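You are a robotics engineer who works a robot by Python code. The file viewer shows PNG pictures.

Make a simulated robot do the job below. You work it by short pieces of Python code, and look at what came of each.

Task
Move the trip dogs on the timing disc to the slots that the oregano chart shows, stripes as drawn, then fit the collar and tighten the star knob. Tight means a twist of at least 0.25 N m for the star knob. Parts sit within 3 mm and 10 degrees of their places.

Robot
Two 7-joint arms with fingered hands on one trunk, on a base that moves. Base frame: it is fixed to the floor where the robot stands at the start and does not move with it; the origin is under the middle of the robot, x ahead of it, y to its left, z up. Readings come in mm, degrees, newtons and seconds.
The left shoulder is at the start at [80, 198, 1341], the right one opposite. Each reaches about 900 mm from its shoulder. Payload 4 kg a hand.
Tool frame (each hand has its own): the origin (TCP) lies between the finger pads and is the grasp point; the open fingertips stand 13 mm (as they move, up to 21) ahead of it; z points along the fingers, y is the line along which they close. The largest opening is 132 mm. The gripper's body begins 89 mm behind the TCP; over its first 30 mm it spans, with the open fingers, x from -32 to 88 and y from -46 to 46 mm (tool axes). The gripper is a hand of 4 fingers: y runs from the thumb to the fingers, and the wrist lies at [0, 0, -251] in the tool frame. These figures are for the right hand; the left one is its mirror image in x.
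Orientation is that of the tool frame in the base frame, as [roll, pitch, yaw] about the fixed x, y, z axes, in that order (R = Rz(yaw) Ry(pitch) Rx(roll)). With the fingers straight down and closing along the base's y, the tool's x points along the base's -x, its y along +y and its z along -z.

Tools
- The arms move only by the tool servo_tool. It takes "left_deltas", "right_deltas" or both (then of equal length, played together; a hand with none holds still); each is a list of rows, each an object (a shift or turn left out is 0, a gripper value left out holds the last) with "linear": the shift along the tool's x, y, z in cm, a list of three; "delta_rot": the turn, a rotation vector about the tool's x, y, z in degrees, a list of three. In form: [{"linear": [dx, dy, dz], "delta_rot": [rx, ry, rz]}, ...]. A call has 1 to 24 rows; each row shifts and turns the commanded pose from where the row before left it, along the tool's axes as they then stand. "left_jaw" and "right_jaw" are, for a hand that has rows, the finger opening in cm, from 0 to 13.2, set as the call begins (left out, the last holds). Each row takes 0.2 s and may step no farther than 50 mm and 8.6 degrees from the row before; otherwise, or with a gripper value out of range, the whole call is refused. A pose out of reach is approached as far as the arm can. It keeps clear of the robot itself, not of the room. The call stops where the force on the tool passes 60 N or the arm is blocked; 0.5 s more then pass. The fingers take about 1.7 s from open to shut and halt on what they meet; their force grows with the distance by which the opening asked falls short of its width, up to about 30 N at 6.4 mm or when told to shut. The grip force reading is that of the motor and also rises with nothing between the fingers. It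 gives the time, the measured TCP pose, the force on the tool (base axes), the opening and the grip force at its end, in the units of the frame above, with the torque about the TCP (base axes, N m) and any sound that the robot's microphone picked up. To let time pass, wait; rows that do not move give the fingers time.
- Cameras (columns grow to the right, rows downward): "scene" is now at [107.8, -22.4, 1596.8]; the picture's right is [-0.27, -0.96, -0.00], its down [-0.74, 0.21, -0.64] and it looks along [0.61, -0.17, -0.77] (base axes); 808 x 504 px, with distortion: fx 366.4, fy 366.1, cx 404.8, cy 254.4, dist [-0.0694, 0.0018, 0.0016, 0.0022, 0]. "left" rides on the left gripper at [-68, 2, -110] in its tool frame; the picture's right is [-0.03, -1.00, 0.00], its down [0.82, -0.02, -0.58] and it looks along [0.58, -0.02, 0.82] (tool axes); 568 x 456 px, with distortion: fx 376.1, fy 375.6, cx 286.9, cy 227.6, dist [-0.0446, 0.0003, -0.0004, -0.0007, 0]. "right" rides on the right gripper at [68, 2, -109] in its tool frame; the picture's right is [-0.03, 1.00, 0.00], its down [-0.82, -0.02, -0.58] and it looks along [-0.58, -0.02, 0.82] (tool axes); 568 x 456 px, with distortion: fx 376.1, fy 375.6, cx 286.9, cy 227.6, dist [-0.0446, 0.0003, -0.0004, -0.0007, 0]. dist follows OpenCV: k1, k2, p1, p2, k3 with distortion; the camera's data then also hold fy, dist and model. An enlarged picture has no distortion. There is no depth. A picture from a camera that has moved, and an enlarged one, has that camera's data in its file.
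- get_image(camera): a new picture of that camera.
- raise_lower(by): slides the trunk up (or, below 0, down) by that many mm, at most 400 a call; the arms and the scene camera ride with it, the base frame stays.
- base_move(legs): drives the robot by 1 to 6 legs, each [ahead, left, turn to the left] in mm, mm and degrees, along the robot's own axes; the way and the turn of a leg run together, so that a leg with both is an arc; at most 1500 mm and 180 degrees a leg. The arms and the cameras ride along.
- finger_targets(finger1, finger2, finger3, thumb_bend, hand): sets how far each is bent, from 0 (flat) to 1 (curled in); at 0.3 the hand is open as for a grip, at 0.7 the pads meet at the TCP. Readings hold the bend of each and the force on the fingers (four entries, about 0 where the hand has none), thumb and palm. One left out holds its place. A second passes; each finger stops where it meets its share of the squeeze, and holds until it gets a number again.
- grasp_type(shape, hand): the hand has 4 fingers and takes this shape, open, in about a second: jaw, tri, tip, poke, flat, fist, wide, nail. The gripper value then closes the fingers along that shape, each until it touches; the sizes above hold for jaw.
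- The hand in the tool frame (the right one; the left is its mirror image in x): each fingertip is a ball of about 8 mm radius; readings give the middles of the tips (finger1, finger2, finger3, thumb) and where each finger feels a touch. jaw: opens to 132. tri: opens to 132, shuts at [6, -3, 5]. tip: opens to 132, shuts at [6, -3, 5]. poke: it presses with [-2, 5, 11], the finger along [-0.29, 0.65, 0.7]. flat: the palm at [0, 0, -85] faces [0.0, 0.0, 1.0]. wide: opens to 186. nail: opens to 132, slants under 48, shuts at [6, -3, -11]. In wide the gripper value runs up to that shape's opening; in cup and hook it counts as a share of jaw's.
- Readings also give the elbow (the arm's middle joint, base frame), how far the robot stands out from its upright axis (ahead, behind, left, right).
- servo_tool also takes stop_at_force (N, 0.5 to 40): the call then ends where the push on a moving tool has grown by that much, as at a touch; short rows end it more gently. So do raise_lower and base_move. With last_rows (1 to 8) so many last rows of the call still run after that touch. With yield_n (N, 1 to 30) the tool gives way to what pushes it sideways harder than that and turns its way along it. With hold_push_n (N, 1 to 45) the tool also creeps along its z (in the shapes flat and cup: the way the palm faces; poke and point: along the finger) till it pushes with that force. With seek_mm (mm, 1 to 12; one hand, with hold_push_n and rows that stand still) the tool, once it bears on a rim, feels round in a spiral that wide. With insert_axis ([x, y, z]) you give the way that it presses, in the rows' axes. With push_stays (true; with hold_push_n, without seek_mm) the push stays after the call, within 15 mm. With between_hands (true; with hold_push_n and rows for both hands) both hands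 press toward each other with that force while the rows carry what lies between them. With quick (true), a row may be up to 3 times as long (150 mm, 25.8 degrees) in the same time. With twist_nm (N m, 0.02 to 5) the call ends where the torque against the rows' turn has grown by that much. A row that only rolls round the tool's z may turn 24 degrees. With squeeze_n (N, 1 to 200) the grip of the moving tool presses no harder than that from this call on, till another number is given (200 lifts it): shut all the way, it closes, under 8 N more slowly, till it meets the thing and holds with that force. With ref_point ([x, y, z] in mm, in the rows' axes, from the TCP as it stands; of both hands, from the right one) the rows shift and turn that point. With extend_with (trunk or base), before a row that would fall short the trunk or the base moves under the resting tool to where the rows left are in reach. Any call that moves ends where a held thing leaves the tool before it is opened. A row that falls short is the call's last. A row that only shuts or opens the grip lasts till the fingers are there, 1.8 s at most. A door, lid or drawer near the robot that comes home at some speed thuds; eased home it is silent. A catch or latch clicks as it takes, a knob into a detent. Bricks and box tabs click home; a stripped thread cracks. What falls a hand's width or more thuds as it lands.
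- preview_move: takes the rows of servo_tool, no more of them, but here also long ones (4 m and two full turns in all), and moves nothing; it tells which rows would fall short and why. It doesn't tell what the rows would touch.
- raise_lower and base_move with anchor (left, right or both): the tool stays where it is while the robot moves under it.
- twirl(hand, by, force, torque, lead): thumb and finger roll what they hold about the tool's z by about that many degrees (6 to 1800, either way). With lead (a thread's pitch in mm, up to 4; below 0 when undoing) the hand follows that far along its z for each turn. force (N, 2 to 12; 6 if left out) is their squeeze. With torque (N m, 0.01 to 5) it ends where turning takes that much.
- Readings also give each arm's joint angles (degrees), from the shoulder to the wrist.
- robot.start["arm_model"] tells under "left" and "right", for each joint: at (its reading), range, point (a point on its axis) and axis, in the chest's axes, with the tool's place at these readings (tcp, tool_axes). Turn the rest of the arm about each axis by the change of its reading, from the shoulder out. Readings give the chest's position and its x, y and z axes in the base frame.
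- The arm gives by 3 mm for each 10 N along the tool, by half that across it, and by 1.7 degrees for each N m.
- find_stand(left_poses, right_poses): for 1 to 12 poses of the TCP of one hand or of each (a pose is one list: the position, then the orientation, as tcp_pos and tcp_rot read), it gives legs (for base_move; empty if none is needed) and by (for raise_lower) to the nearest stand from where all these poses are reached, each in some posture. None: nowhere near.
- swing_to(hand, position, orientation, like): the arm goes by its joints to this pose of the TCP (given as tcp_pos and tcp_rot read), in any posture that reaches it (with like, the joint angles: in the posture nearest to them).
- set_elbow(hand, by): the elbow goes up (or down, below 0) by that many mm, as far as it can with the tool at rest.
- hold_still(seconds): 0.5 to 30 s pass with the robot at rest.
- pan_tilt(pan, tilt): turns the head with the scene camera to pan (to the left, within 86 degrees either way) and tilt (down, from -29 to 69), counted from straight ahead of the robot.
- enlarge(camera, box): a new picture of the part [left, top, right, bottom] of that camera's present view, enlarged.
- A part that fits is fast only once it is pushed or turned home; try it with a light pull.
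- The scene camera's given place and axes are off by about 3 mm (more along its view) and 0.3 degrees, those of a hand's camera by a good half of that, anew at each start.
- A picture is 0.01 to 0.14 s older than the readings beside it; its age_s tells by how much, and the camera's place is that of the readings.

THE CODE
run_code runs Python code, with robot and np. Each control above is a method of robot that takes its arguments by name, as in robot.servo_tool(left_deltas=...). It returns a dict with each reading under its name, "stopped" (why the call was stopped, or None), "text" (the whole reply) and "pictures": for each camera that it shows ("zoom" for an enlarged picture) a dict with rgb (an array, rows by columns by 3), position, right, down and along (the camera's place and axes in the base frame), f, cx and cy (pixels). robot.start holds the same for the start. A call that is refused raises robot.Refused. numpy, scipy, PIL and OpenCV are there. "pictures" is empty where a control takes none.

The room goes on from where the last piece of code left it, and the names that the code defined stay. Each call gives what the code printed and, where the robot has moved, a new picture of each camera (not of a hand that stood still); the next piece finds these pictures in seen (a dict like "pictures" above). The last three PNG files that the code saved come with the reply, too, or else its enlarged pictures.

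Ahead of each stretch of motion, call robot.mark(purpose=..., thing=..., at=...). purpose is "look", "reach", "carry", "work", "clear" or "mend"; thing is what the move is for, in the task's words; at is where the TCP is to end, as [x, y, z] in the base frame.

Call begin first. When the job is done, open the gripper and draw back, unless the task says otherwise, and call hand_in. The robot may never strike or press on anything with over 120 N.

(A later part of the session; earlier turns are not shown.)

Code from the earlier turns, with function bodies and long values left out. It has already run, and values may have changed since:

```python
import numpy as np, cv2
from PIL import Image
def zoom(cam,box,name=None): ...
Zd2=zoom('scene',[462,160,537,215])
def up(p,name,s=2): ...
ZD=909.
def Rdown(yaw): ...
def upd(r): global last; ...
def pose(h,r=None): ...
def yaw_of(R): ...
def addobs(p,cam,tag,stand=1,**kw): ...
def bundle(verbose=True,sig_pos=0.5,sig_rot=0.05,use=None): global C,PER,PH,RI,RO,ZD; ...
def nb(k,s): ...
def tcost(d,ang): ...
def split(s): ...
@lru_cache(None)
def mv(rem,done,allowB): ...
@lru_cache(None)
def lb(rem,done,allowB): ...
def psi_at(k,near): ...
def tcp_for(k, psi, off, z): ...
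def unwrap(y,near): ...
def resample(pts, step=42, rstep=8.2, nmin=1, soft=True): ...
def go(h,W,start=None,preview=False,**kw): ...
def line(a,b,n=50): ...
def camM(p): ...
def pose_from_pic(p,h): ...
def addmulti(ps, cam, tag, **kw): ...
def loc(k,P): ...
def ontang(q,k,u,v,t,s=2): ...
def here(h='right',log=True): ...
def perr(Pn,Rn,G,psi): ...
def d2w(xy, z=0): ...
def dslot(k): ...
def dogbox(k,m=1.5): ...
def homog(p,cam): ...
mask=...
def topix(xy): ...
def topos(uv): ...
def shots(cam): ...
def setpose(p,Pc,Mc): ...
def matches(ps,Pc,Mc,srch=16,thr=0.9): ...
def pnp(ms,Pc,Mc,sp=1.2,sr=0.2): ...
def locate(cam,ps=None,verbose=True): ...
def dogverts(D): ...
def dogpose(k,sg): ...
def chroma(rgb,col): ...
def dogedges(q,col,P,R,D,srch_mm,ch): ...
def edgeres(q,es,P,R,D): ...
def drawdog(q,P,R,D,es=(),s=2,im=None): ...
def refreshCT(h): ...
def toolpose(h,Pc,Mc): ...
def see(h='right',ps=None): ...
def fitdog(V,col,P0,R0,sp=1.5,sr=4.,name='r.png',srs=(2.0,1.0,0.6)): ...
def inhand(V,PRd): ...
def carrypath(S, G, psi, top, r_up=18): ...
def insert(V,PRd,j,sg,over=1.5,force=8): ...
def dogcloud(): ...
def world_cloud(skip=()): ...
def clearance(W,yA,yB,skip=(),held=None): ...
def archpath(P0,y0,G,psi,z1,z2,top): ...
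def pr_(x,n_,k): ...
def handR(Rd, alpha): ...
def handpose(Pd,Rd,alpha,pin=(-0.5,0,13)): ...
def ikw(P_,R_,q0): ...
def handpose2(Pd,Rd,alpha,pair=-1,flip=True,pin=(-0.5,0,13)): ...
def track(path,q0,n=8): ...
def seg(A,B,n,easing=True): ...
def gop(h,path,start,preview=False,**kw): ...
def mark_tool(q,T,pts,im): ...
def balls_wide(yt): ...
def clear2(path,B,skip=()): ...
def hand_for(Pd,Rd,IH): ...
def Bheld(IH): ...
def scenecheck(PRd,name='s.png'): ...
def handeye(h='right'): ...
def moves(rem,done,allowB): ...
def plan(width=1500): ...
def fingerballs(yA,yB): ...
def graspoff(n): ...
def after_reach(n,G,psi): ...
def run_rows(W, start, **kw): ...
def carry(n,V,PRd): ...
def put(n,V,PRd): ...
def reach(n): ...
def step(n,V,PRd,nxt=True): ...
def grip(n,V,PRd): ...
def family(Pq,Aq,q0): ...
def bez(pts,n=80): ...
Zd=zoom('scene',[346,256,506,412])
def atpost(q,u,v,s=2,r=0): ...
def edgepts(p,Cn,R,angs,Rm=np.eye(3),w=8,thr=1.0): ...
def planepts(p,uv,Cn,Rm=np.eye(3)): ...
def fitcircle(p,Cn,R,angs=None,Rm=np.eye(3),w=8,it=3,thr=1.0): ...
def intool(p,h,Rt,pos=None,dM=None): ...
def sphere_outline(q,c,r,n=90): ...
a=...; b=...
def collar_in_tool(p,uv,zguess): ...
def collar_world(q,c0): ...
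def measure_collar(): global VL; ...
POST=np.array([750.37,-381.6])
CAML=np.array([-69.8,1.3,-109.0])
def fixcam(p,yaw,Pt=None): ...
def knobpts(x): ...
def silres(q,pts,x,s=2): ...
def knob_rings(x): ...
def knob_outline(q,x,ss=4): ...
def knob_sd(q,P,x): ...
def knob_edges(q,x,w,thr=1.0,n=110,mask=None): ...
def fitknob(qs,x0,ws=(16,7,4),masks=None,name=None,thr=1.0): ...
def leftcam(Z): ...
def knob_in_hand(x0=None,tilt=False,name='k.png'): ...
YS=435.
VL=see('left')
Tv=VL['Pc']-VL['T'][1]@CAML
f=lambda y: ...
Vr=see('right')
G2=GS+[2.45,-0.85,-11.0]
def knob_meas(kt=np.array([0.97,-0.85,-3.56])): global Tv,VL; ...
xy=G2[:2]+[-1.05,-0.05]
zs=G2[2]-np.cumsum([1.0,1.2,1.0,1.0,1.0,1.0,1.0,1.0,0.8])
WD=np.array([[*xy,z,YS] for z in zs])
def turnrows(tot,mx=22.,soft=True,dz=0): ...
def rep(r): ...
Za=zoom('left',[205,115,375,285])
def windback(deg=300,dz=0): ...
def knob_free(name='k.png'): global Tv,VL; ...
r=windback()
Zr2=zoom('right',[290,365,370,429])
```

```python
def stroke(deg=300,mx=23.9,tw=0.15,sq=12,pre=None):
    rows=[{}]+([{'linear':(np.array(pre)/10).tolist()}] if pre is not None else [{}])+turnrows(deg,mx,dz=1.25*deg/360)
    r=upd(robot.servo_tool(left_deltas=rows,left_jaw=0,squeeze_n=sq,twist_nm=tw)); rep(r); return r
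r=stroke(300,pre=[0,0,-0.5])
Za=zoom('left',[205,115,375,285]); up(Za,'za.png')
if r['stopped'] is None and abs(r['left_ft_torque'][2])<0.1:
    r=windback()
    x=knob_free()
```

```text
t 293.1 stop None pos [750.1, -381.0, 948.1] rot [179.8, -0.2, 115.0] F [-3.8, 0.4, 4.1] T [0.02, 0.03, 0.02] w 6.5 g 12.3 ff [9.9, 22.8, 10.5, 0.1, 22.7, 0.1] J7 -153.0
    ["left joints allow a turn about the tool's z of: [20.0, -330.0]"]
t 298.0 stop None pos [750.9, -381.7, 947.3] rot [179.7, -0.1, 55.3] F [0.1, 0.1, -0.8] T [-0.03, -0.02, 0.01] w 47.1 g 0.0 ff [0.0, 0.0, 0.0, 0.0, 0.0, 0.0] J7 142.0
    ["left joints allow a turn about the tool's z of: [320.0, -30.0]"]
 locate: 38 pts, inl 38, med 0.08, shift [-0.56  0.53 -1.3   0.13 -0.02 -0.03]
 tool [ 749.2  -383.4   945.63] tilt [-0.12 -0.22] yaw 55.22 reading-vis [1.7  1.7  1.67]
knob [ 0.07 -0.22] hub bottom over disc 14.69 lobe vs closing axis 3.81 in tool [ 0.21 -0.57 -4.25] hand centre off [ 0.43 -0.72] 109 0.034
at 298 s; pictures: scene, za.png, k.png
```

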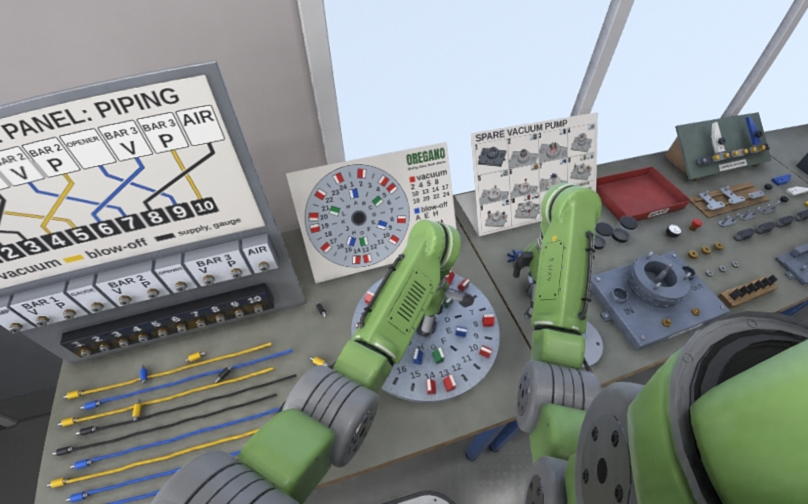

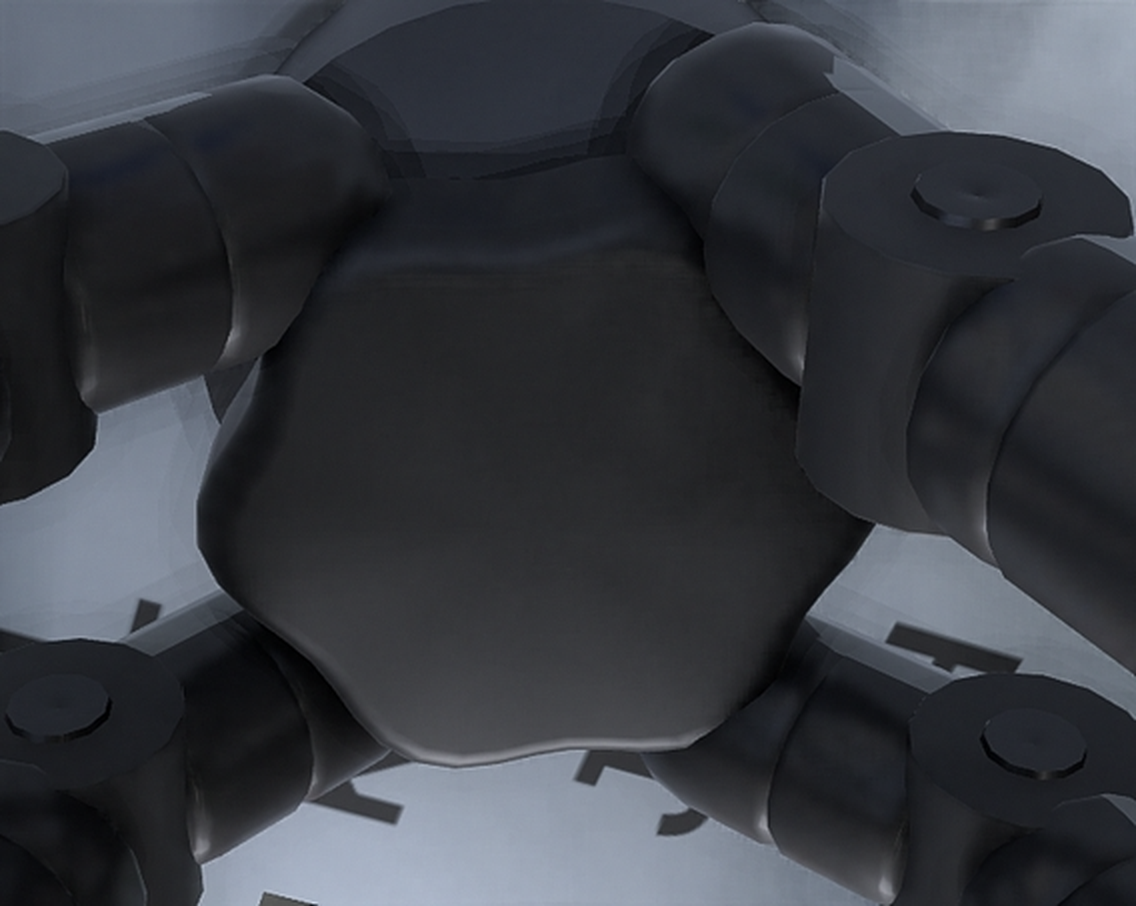

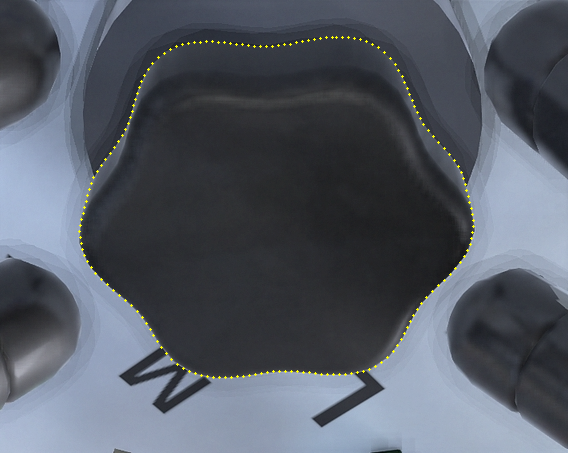

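```python
r=stroke(300,pre=[0,0,-0.6])
if r['stopped'] is None and abs(r['left_ft_torque'][2])<0.1:
    r=windback(304)
    x=knob_free()
    Zr2=zoom('right',[290,365,370,429]); up(Zr2,'zr2.png')
```

```text
t 302.4 stop None pos [750.9, -382.3, 947.2] rot [180.0, -0.1, 114.7] F [-1.7, 3.1, 0.1] T [0.03, 0.01, 0.06] w 21.7 g 12.0 ff [10.5, 11.0, 12.1, 0.0, 8.8, 0.0] J7 -153.4
    ["left joints allow a turn about the tool's z of: [20.0, -330.0]"]
t 306.5 stop None pos [751.1, -382.7, 947.7] rot [-179.9, -0.1, 59.2] F [-0.3, -0.3, -0.1] T [-0.02, -0.01, -0.01] w 47.0 g 0.0 ff [0.0, 0.1, 0.0, 0.0, 0.0, 0.0] J7 145.8
    ["left joints allow a turn about the tool's z of: [320.0, -20.0]"]
 locate: 39 pts, inl 39, med 0.09, shift [-0.42 -0.44 -2.13  0.12 -0.1  -0.06]
 tool [ 749.1  -383.38  944.64] tilt [0.11 0.07] yaw 59.05 reading-vis [2.   0.68 3.06]
knob [ 0.04 -0.23] hub bottom over disc 13.62 lobe vs closing axis -0.59 in tool [ 0.21 -0.38 -4.16] hand centre off [ 0.26 -0.6 ] 110 0.032
at 306 s; pictures: scene, left, k.png, zr2.png
```

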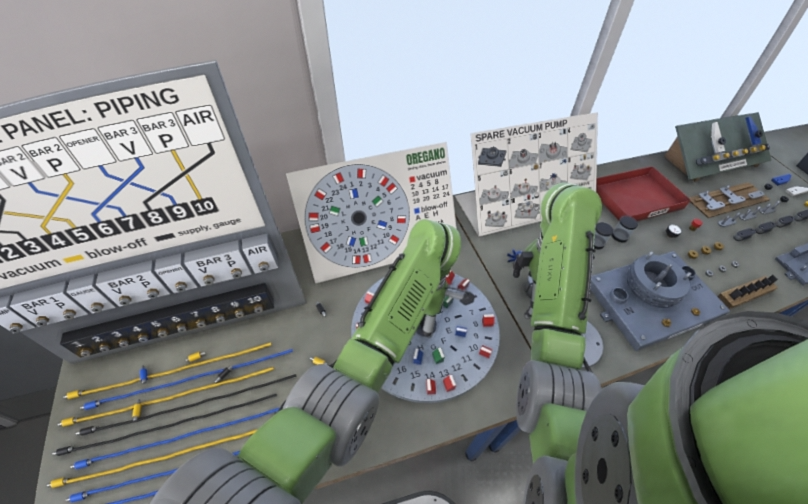

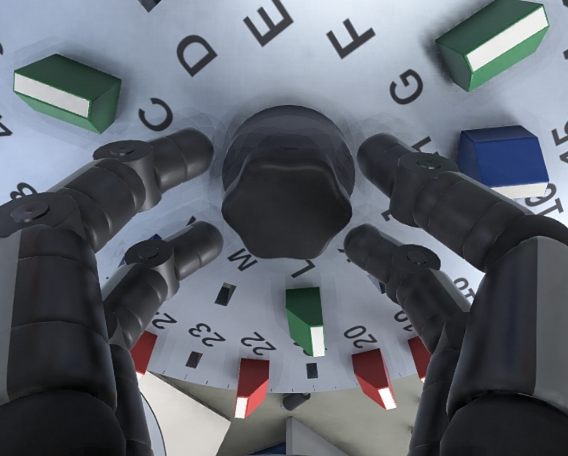

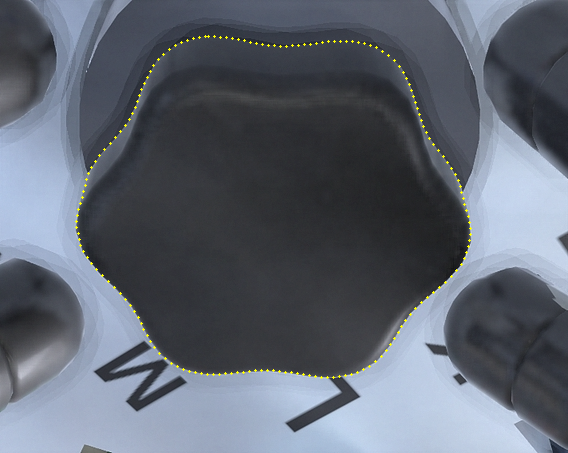

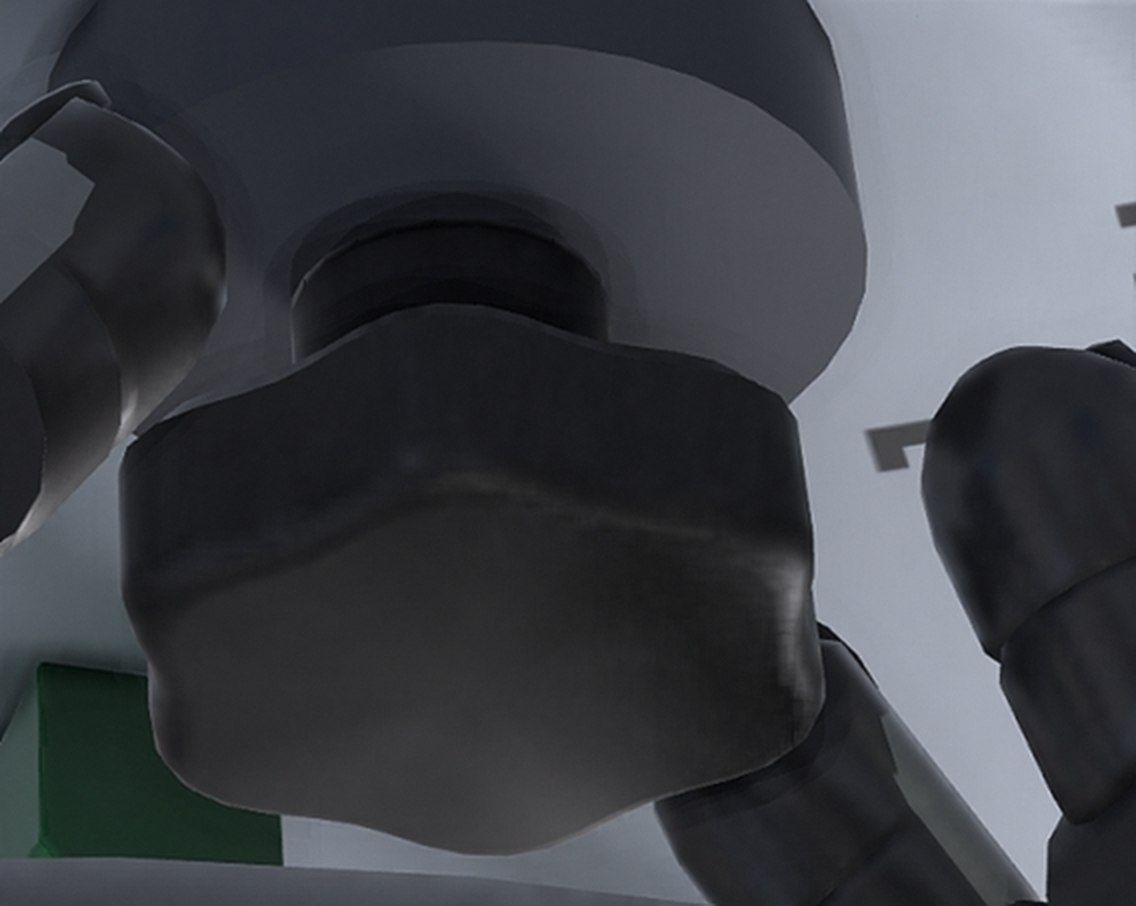

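```python
r=stroke(300,mx=22,pre=[0,0,-1.0])
Za=zoom('left',[205,115,375,285]); up(Za,'za.png')
if r['stopped'] is None and abs(r['left_ft_torque'][2])<0.1:
    r=windback(300)
    x=knob_free()
    Zr2=zoom('right',[290,365,370,429]); up(Zr2,'zr2.png')
```

```text
t 311.1 stop None pos [750.8, -381.9, 946.9] rot [179.8, -0.3, 118.7] F [-0.7, 2.3, 0.5] T [0.02, 0.01, 0.04] w 21.2 g 12.1 ff [12.5, 10.3, 13.5, 0.1, 7.7, 0.0] J7 -149.5
    ["left joints allow a turn about the tool's z of: [20.0, -320.0]"]
t 315.2 stop None pos [751.4, -381.6, 947.6] rot [180.0, 0.4, 59.1] F [-0.6, -0.9, -0.4] T [0.01, 0.01, -0.03] w 46.8 g 0.0 ff [0.0, 0.0, 0.1, 0.0, 0.0, 0.0] J7 145.5
    ["left joints allow a turn about the tool's z of: [320.0, -20.0]"]
 locate: 41 pts, inl 40, med 0.08, shift [ 0.66 -0.31 -1.68  0.06 -0.08 -0.08]
 tool [ 748.63 -383.37  944.86] tilt [-0.23  0.2 ] yaw 58.96 reading-vis [2.77 1.77 2.74]
knob [ 0.05 -0.21] hub bottom over disc 12.53 lobe vs closing axis 0.98 in tool [ 0.44  0.02 -2.86] hand centre off [-0.2  -0.59] 109 0.028
at 315 s; pictures: scene, za.png, k.png, zr2.png
```

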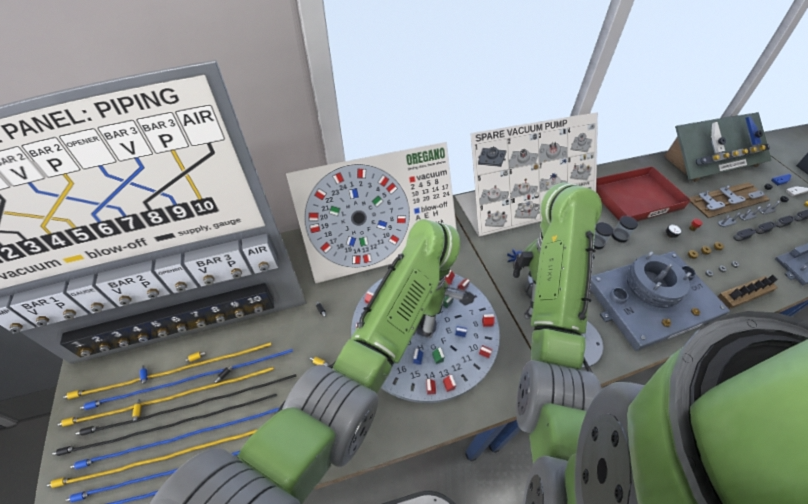

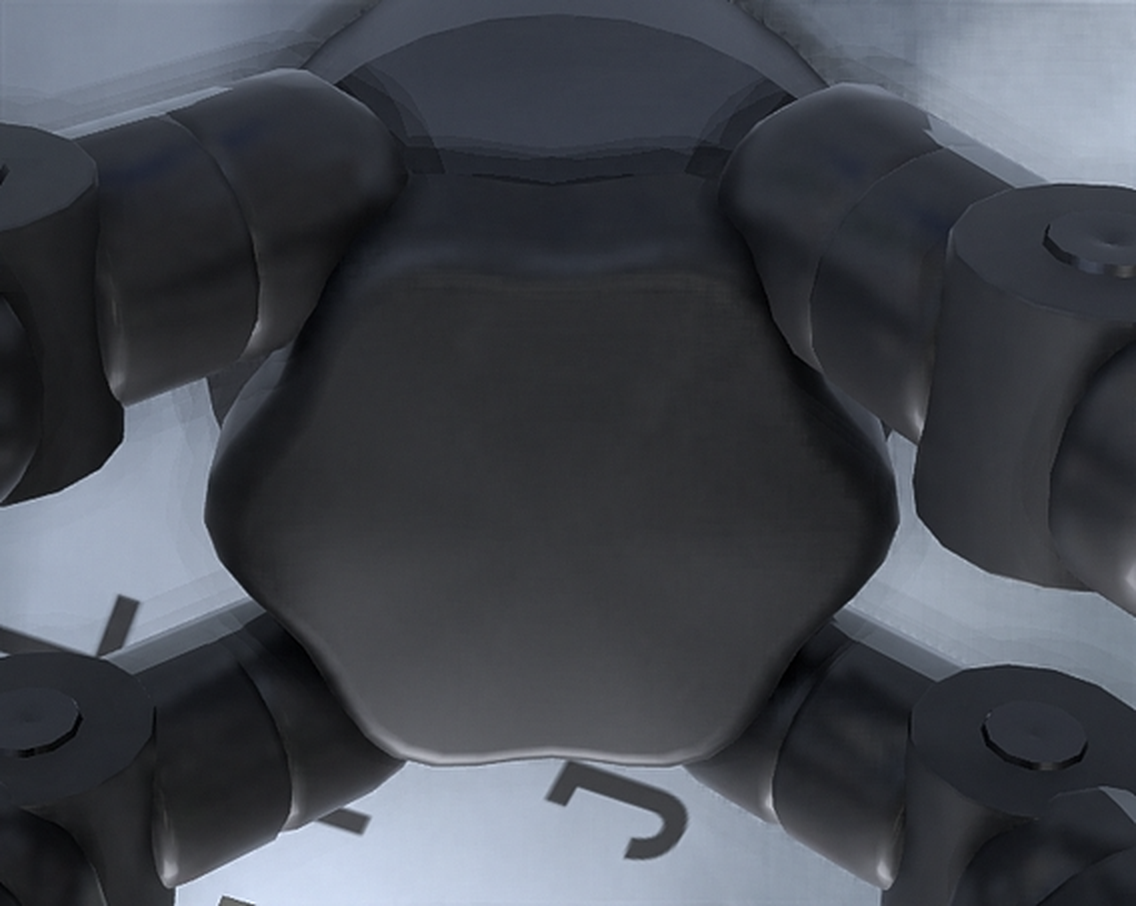

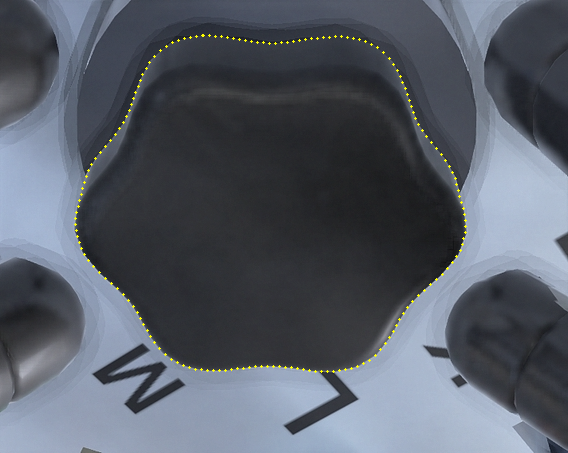

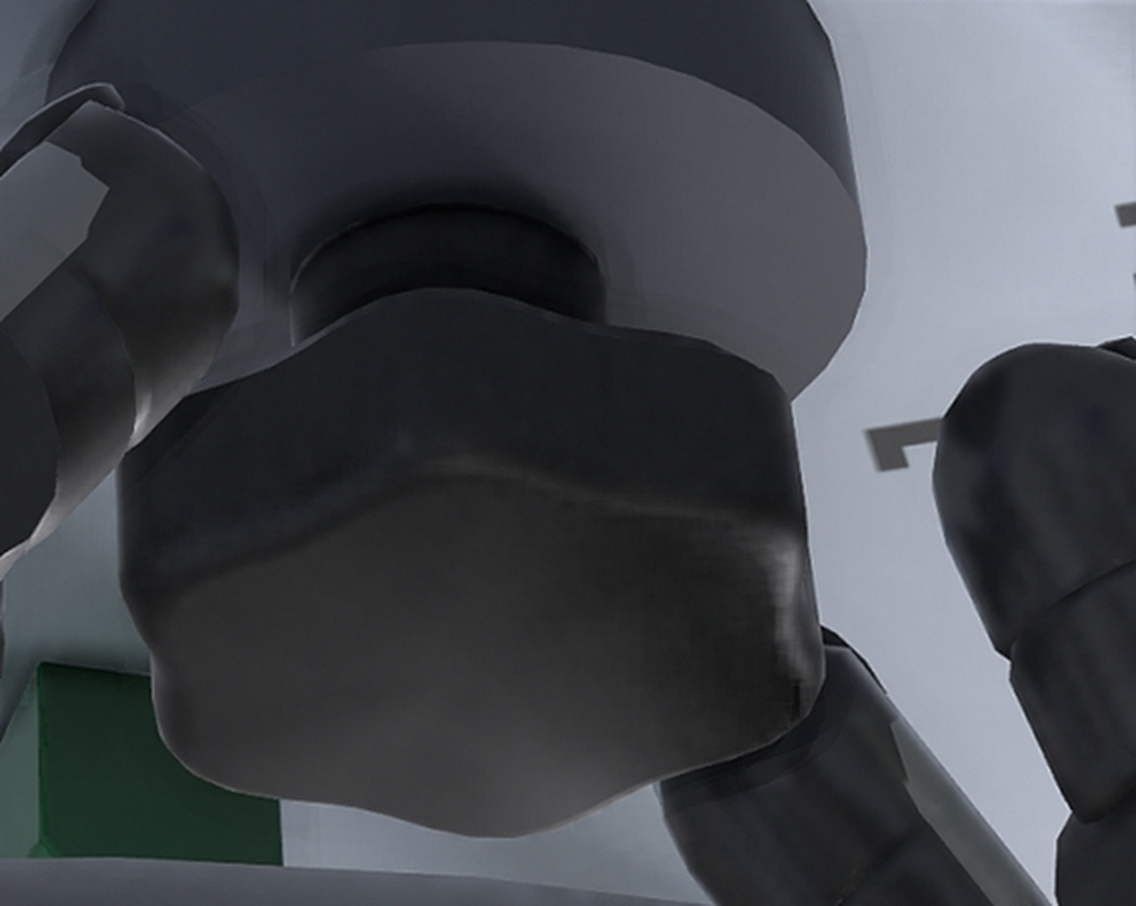

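```python
steps=[10,20,20,20,15,10]+[5.5]*16
rows=[{},{}]+[dict(delta_rot=[0,0,a],linear=[0,0,1.25*a/3600]) for a in steps]
r=upd(robot.servo_tool(left_deltas=rows,left_jaw=0,squeeze_n=14,twist_nm=0.13)); rep(r)
Za=zoom('left',[205,115,375,285]); up(Za,'za.png')
```

```text
t 321.3 stop None pos [749.5, -383.6, 946.9] rot [-179.9, 0.1, -124.1] F [-1.4, -0.1, 1.9] T [-0.01, 0.04, 0.07] w 7.7 g 14.0 ff [13.2, 24.6, 9.6, 0.0, 22.4, 0.0] J7 -35.1
    ["left joints allow a turn about the tool's z of: [140.0, -210.0]"]
at 321 s; pictures: scene, left, za.png
```

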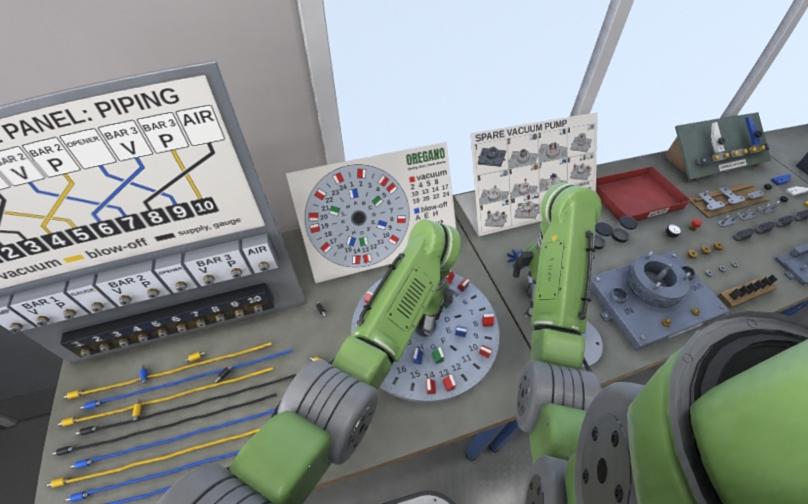

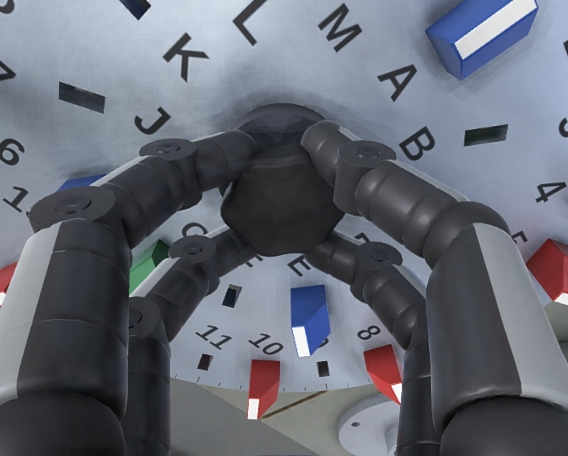

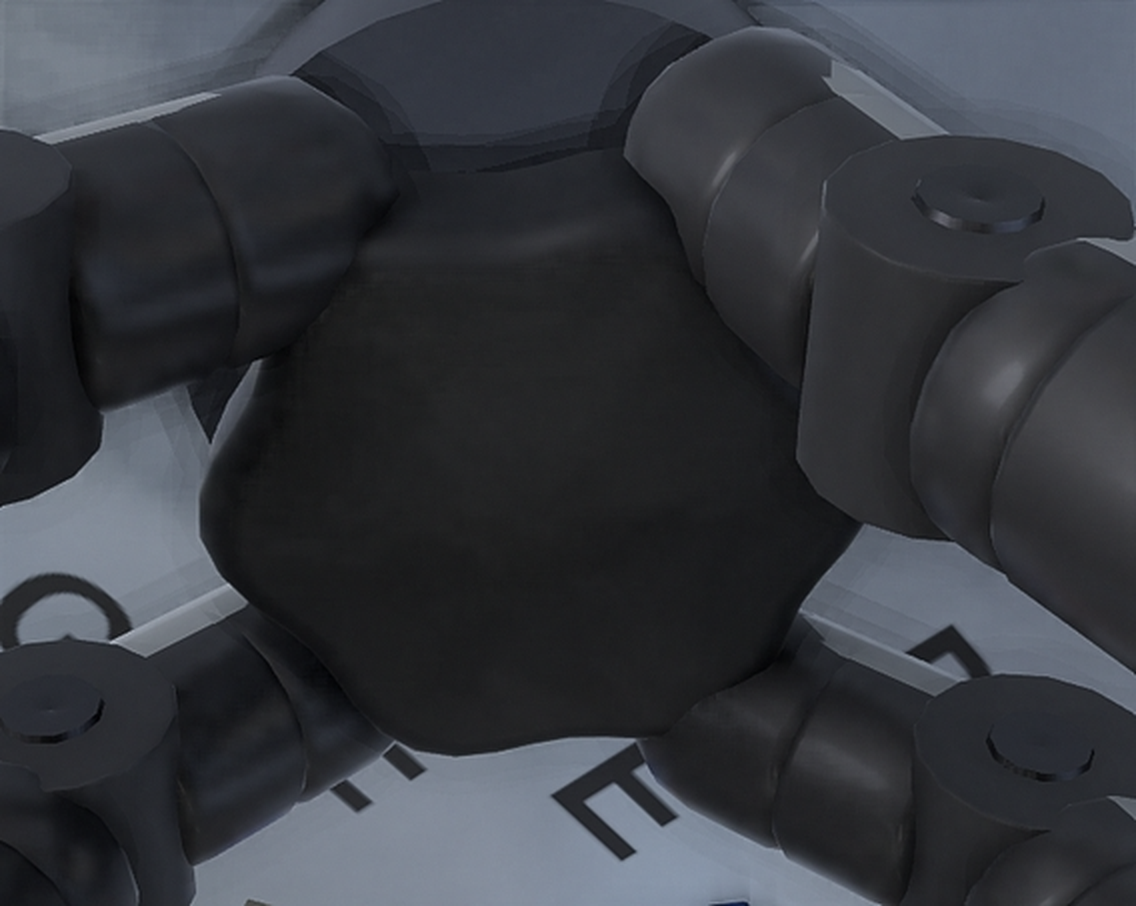

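```python
rows=[dict(delta_rot=[0,0,4.0],linear=[0,0,1.25*4/3600]) for _ in range(24)]
r=upd(robot.servo_tool(left_deltas=rows,twist_nm=0.2)); rep(r); print(r['left_fingertips'],r.get('left_touch'))
Za=zoom('left',[205,115,375,285]); up(Za,'za.png')
Zr2=zoom('right',[290,365,370,429]); up(Zr2,'zr2.png')
```

```text
t 327.0 stop None pos [749.5, -381.8, 946.5] rot [-179.9, -0.1, 140.3] F [-3.8, 1.9, 2.0] T [0.01, 0.04, 0.18] w 7.7 g 13.3 ff [13.2, 30.0, 9.9, 0.0, 23.6, 0.1] J7 -128.8
    ["left joints allow a turn about the tool's z of: [50.0, -300.0]"]
[[-18.0, 15.8, 3.8], [18.5, 15.1, 6.7], [17.3, -15.4, 3.1], [-22.3, -12.4, 7.2]] [[-15.7, 12.4, 4.1], [13.7, 13.7, 6.2], [13.9, -11.9, 2.9], [-16.7, -10.7, 6.9]]
at 327 s; pictures: scene, left, za.png, zr2.png
```

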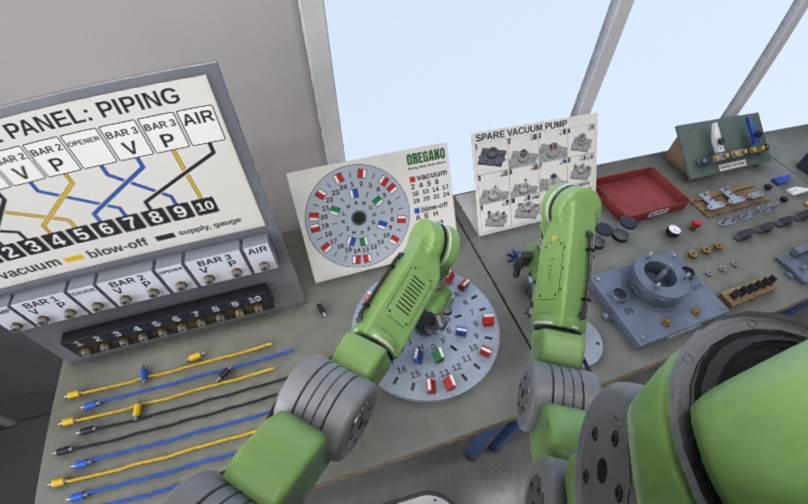

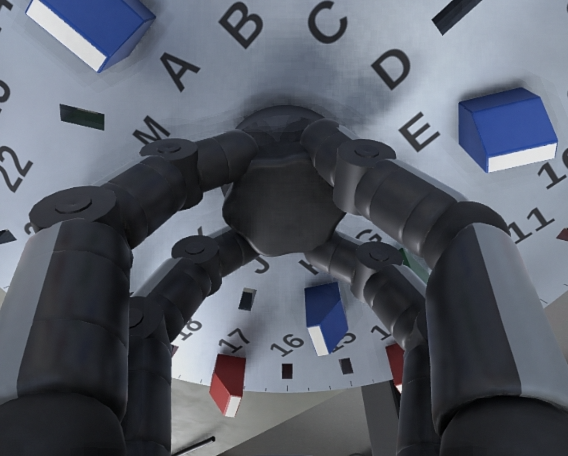

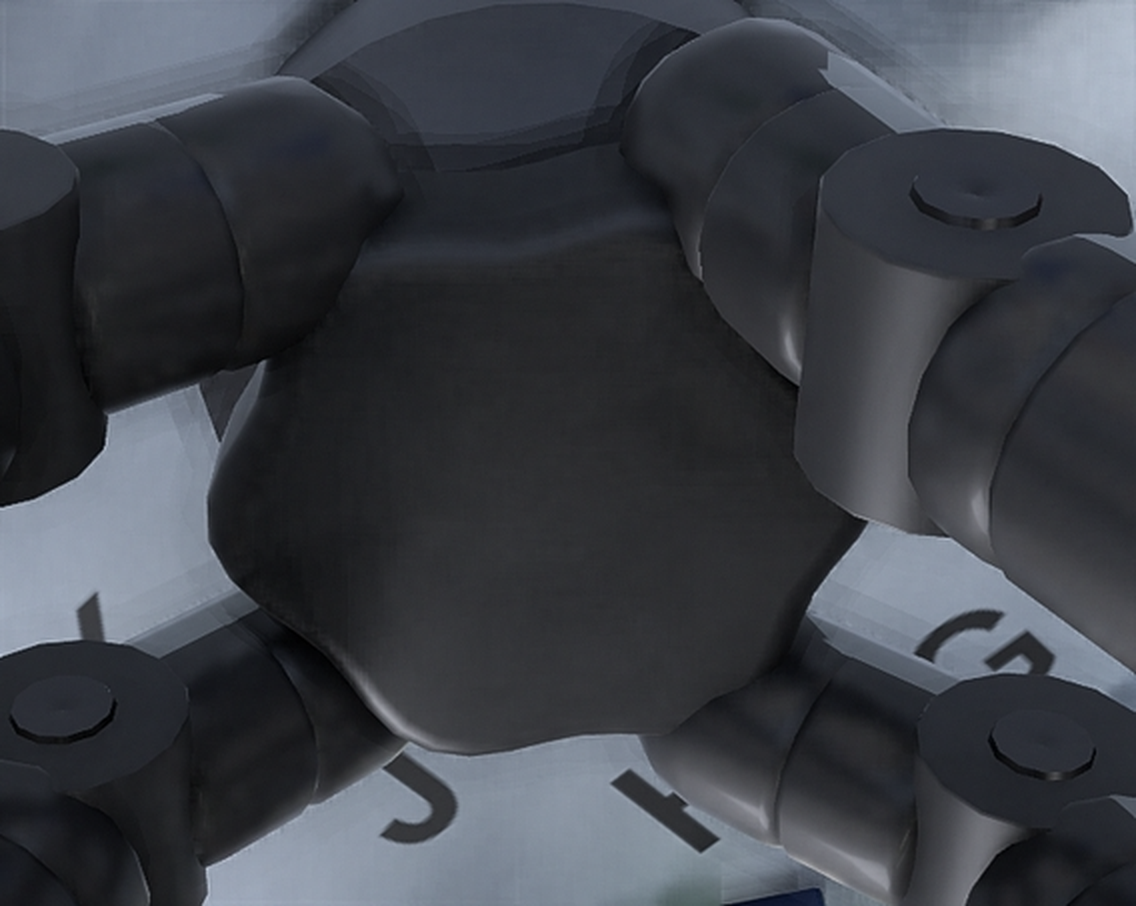

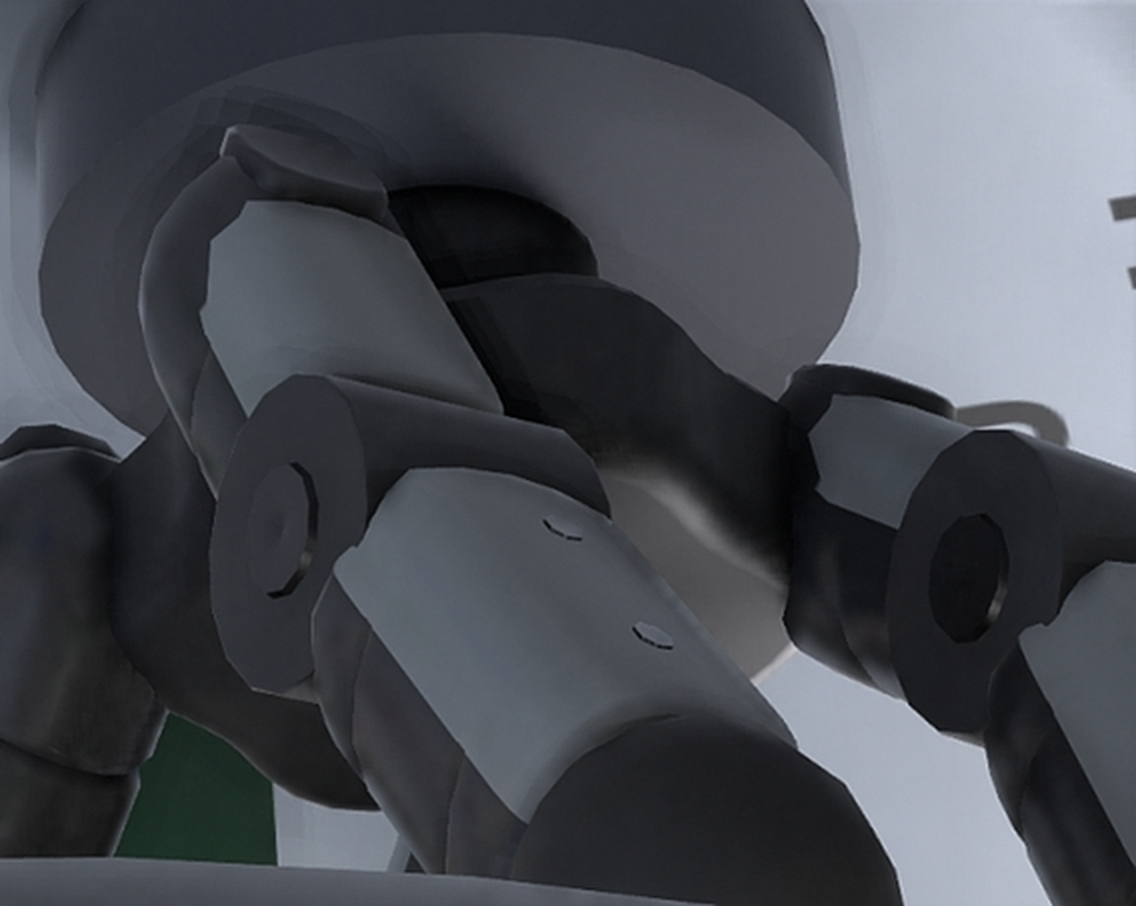

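```python
rows=[dict(delta_rot=[0,0,2.0]) for _ in range(20)]
r=upd(robot.servo_tool(left_deltas=rows,twist_nm=0.2)); rep(r); print(r['left_fingertips'],r.get('left_touch'))
Za=zoom('left',[205,115,375,285]); up(Za,'za.png')
```

```text
t 334.1 stop None pos [750.6, -380.6, 946.8] rot [179.8, 0.0, 100.9] F [0.1, 4.2, 0.3] T [0.08, 0.03, 0.4] w 7.0 g 13.9 ff [13.9, 36.8, 8.9, 0.1, 28.1, 0.0] J7 -167.0
    ["left joints allow a turn about the tool's z of: [10.0, -340.0]"]
[[-18.0, 16.8, 4.0], [18.3, 13.6, 7.7], [17.3, -15.4, 3.1], [-22.8, -10.6, 6.7]] [[-14.9, 13.4, 4.4], [14.2, 12.8, 7.3], [13.4, -11.0, 3.4], [-17.7, -11.6, 5.0]]
at 334 s; pictures: scene, left, za.png
```

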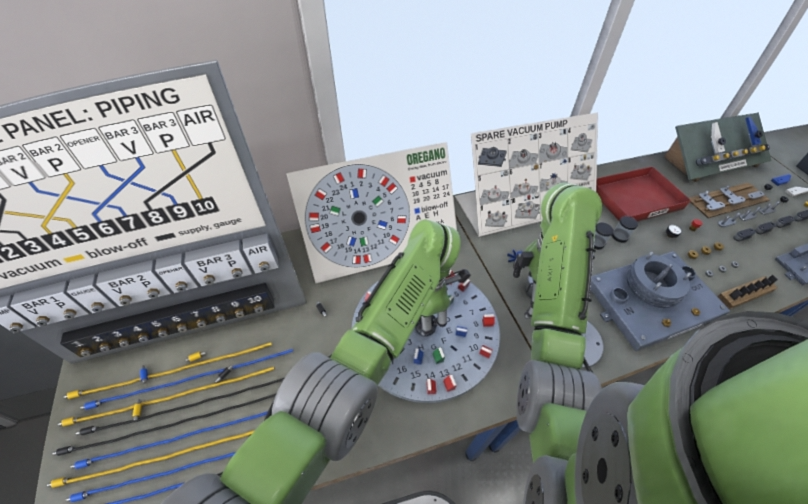

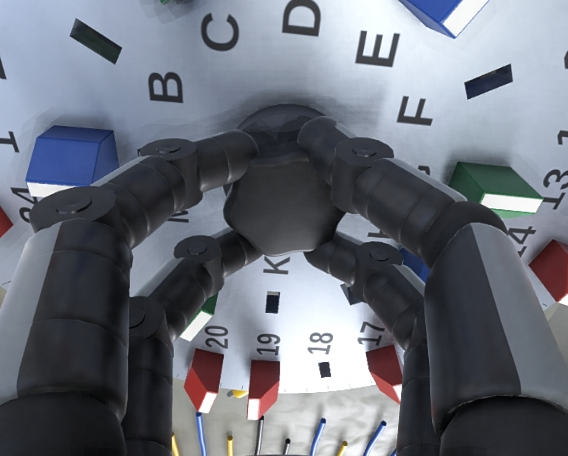

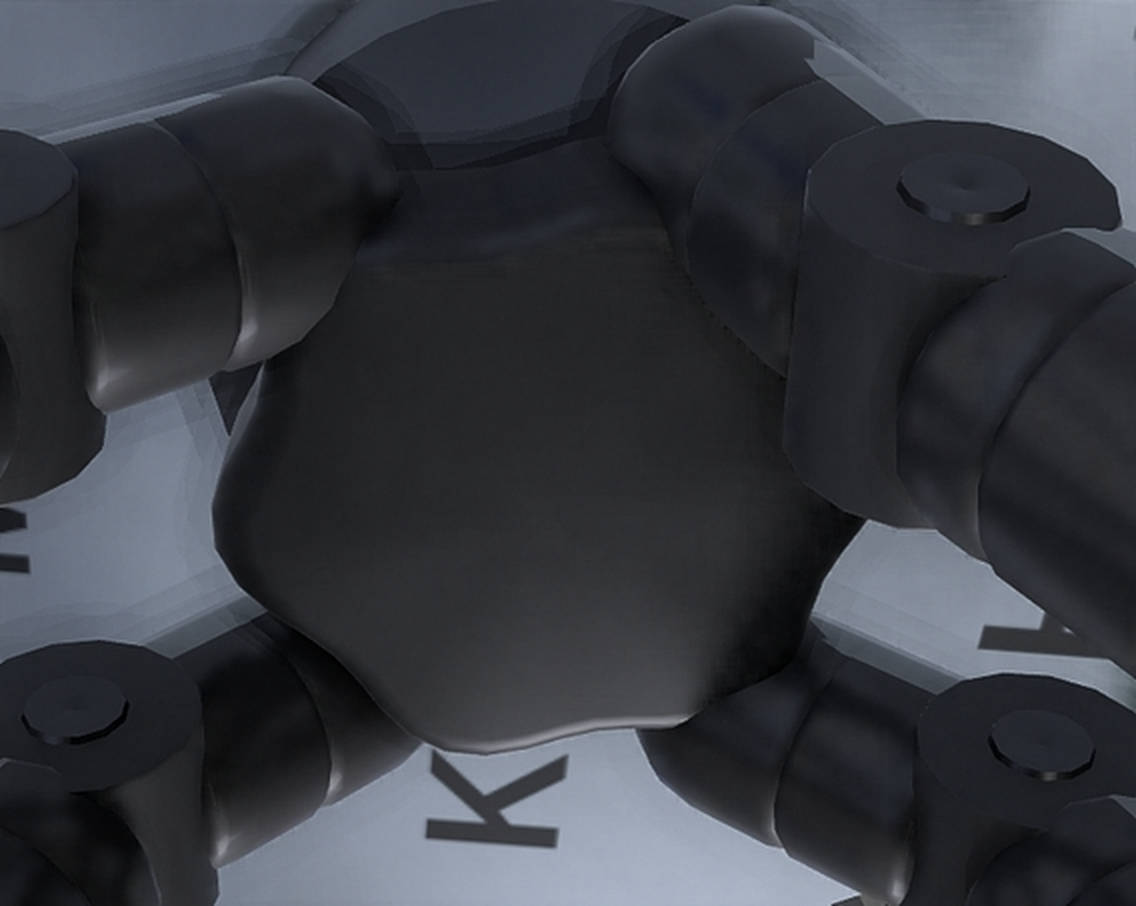

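```python
Pt,Rt=pose('left'); y0=yaw_of(Rt)%360; print(Pt,y0)
P0=Pt-[1.1,0.7,1.3]; y0=100.2
GE=np.array([655.,-135.,1055.]); P1=P0+[0,0,22]
pts=line([*P0,y0],[*P1,y0],10)+bez([[*P1,y0],[*(P1+[0,0,45]),y0+8],[730,-320,1045,y0+45],[*GE,205]],100)
WE=np.vstack([[*P0,y0],resample(pts,step=40,rstep=8.3)])
print(WE.round(0)); pv=go('left',WE,start=(P0,Rdown(y0)),preview=True); print(pv)
if pv.startswith('every row'):
    robot.mark(purpose='clear',thing='star knob',at=[float(v) for v in GE])
    r=go('left',WE,start=(P0,Rdown(y0)),jaw=6.5); rep(r)
```

```text
[ 750.6 -380.6  946.8] 100.9
[[ 750. -381.  946.  100.]
 [ 750. -381.  966.  100.]
 [ 747. -375.  991.  108.]
 [ 743. -363. 1005.  115.]
 [ 738. -348. 1015.  123.]
 [ 732. -332. 1022.  131.]
 [ 726. -315. 1029.  139.]
 [ 719. -297. 1034.  146.]
 [ 712. -278. 1038.  154.]
 [ 704. -258. 1042.  162.]
 [ 696. -238. 1046.  170.]
 [ 688. -216. 1048.  177.]
 [ 679. -194. 1051.  185.]
 [ 670. -171. 1053.  193.]
 [ 660. -148. 1054.  201.]
 [ 655. -135. 1055.  205.]]
every row is in reach
left fingertips at the last pose, as now bent (base frame): [[666.0, -113.0, 1052.0], [635.0, -131.0, 1049.0], [647.0, -157.0, 1053.0], [683.0, -136.0, 1049.0]]
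t=338.9 n=16 stop=None pos=[ 657.5 -136.7 1056.5] err=[ 2.5 -1.7  1.5] rot=[ 0.04 -0.31 -0.3 ] F=[-0.1, -0.2, -0.1] T=[0.03, 0.02, -0.01] w=65.5 g=0.2 J7=-115.7 []
t 338.9 stop None pos [657.5, -136.7, 1056.5] rot [-179.9, 0.3, -155.3] F [-0.1, -0.2, -0.1] T [0.03, 0.02, -0.01] w 65.5 g 0.2 ff [0.0, 0.0, 0.1, 0.0, 0.0, 0.1] J7 -115.7
    ["left joints allow a turn about the tool's z of: [60.0, -290.0]"]
at 339 s; pictures: scene, left
```

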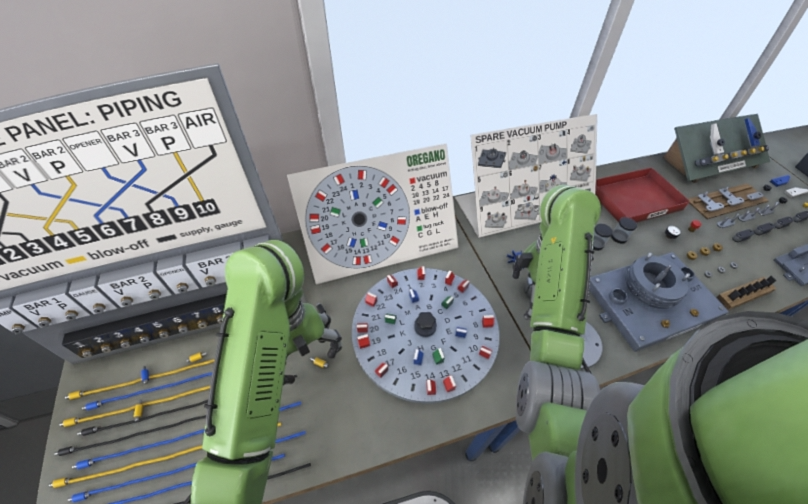

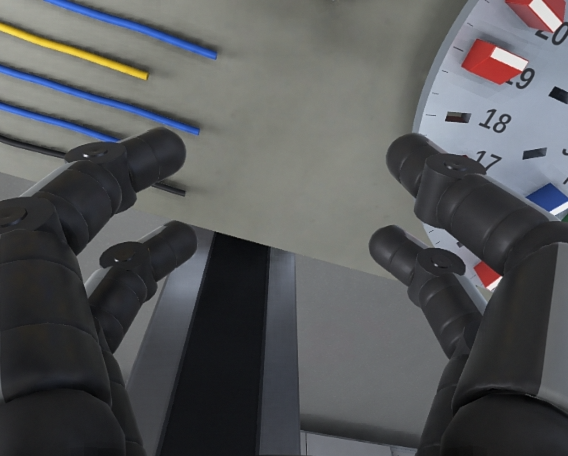

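```python
Vr=see('right')
Zr3=zoom('right',[280,355,376,432]); qr=setpose(Zr3,Vr['Pc'],Vr['Mc'])
# lobe angle expected from the last grip: closing axis + lag
best=None
for ph in (10,20,30):
    x,n,m=fitknob([qr],np.r_[POST,ZD+35.8,ph],ws=(10,5,4),thr=0.6,mask=lambda u,v:v>200 or u<110 or u>400)
    if best is None or m<best[2]: best=(x,n,m)
x=best[0]; print('knob off',x[:2]-POST,'hub bottom over disc',x[2]-24-ZD,'lobe',x[3]%60,best[1:])
qa=setpose(Za,np.array(Za['position']),camM(Za))
up(Zr3,'zr3.png')
Zd2=zoom('scene',[346,256,506,412])
# check every dog against its place on the chart, with the earlier picture beside it
a=Zd['rgb'].astype(np.uint8); b=Zd2['rgb']
ga=cv2.cvtColor(a,cv2.COLOR_RGB2GRAY).astype(np.float32); gb=cv2.cvtColor(b,cv2.COLOR_RGB2GRAY).astype(np.float32)
mask=np.zeros(ga.shape,np.uint8); cv2.ellipse(mask,(403,250),(245,225),0,0,360,255,-1); cv2.circle(mask,(403,218),50,0,-1)
Wm=np.eye(3,dtype=np.float32); cc,Wm=cv2.findTransformECC(gb,ga,Wm,cv2.MOTION_HOMOGRAPHY,(3,200,1e-6),mask,5)
aw=cv2.warpPerspective(a,Wm,(b.shape[1],b.shape[0]),flags=cv2.INTER_LINEAR|cv2.WARP_INVERSE_MAP)
dif=np.clip(np.abs(aw.astype(int)-b.astype(int))*3,0,255).astype(np.uint8)
Image.fromarray(dif).save('dif.png'); up(Zd2,'zd2.png'); print(cc)
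```

```text
locate: 62 pts, inl 60, med 0.09, shift [ 0.58  0.14  0.06 -0.05  0.03 -0.03]
 tool [ 743.46 -614.3  1000.55] tilt [0.01 0.13] yaw 261.93 reading-vis [-0.16  0.2   0.75]
Traceback (most recent call last):
  File "code135", line 6, in <module>
    x,n,m=fitknob([qr],np.r_[POST,ZD+35.8,ph],ws=(10,5,4),thr=0.6,mask=lambda u,v:v>200 or u<110 or u>400)
          ~~~~~~~^^^^^^^^^^^^^^^^^^^^^^^^^^^^^^^^^^^^^^^^^^^^^^^^^^^^^^^^^^^^^^^^^^^^^^^^^^^^^^^^^^^^^^^^^
TypeError: fitknob() got an unexpected keyword argument 'mask'. Did you mean 'masks'?
at 339 s; pictures: 878_zoom.png, 879_zoom.png, 880_zoom.png
```

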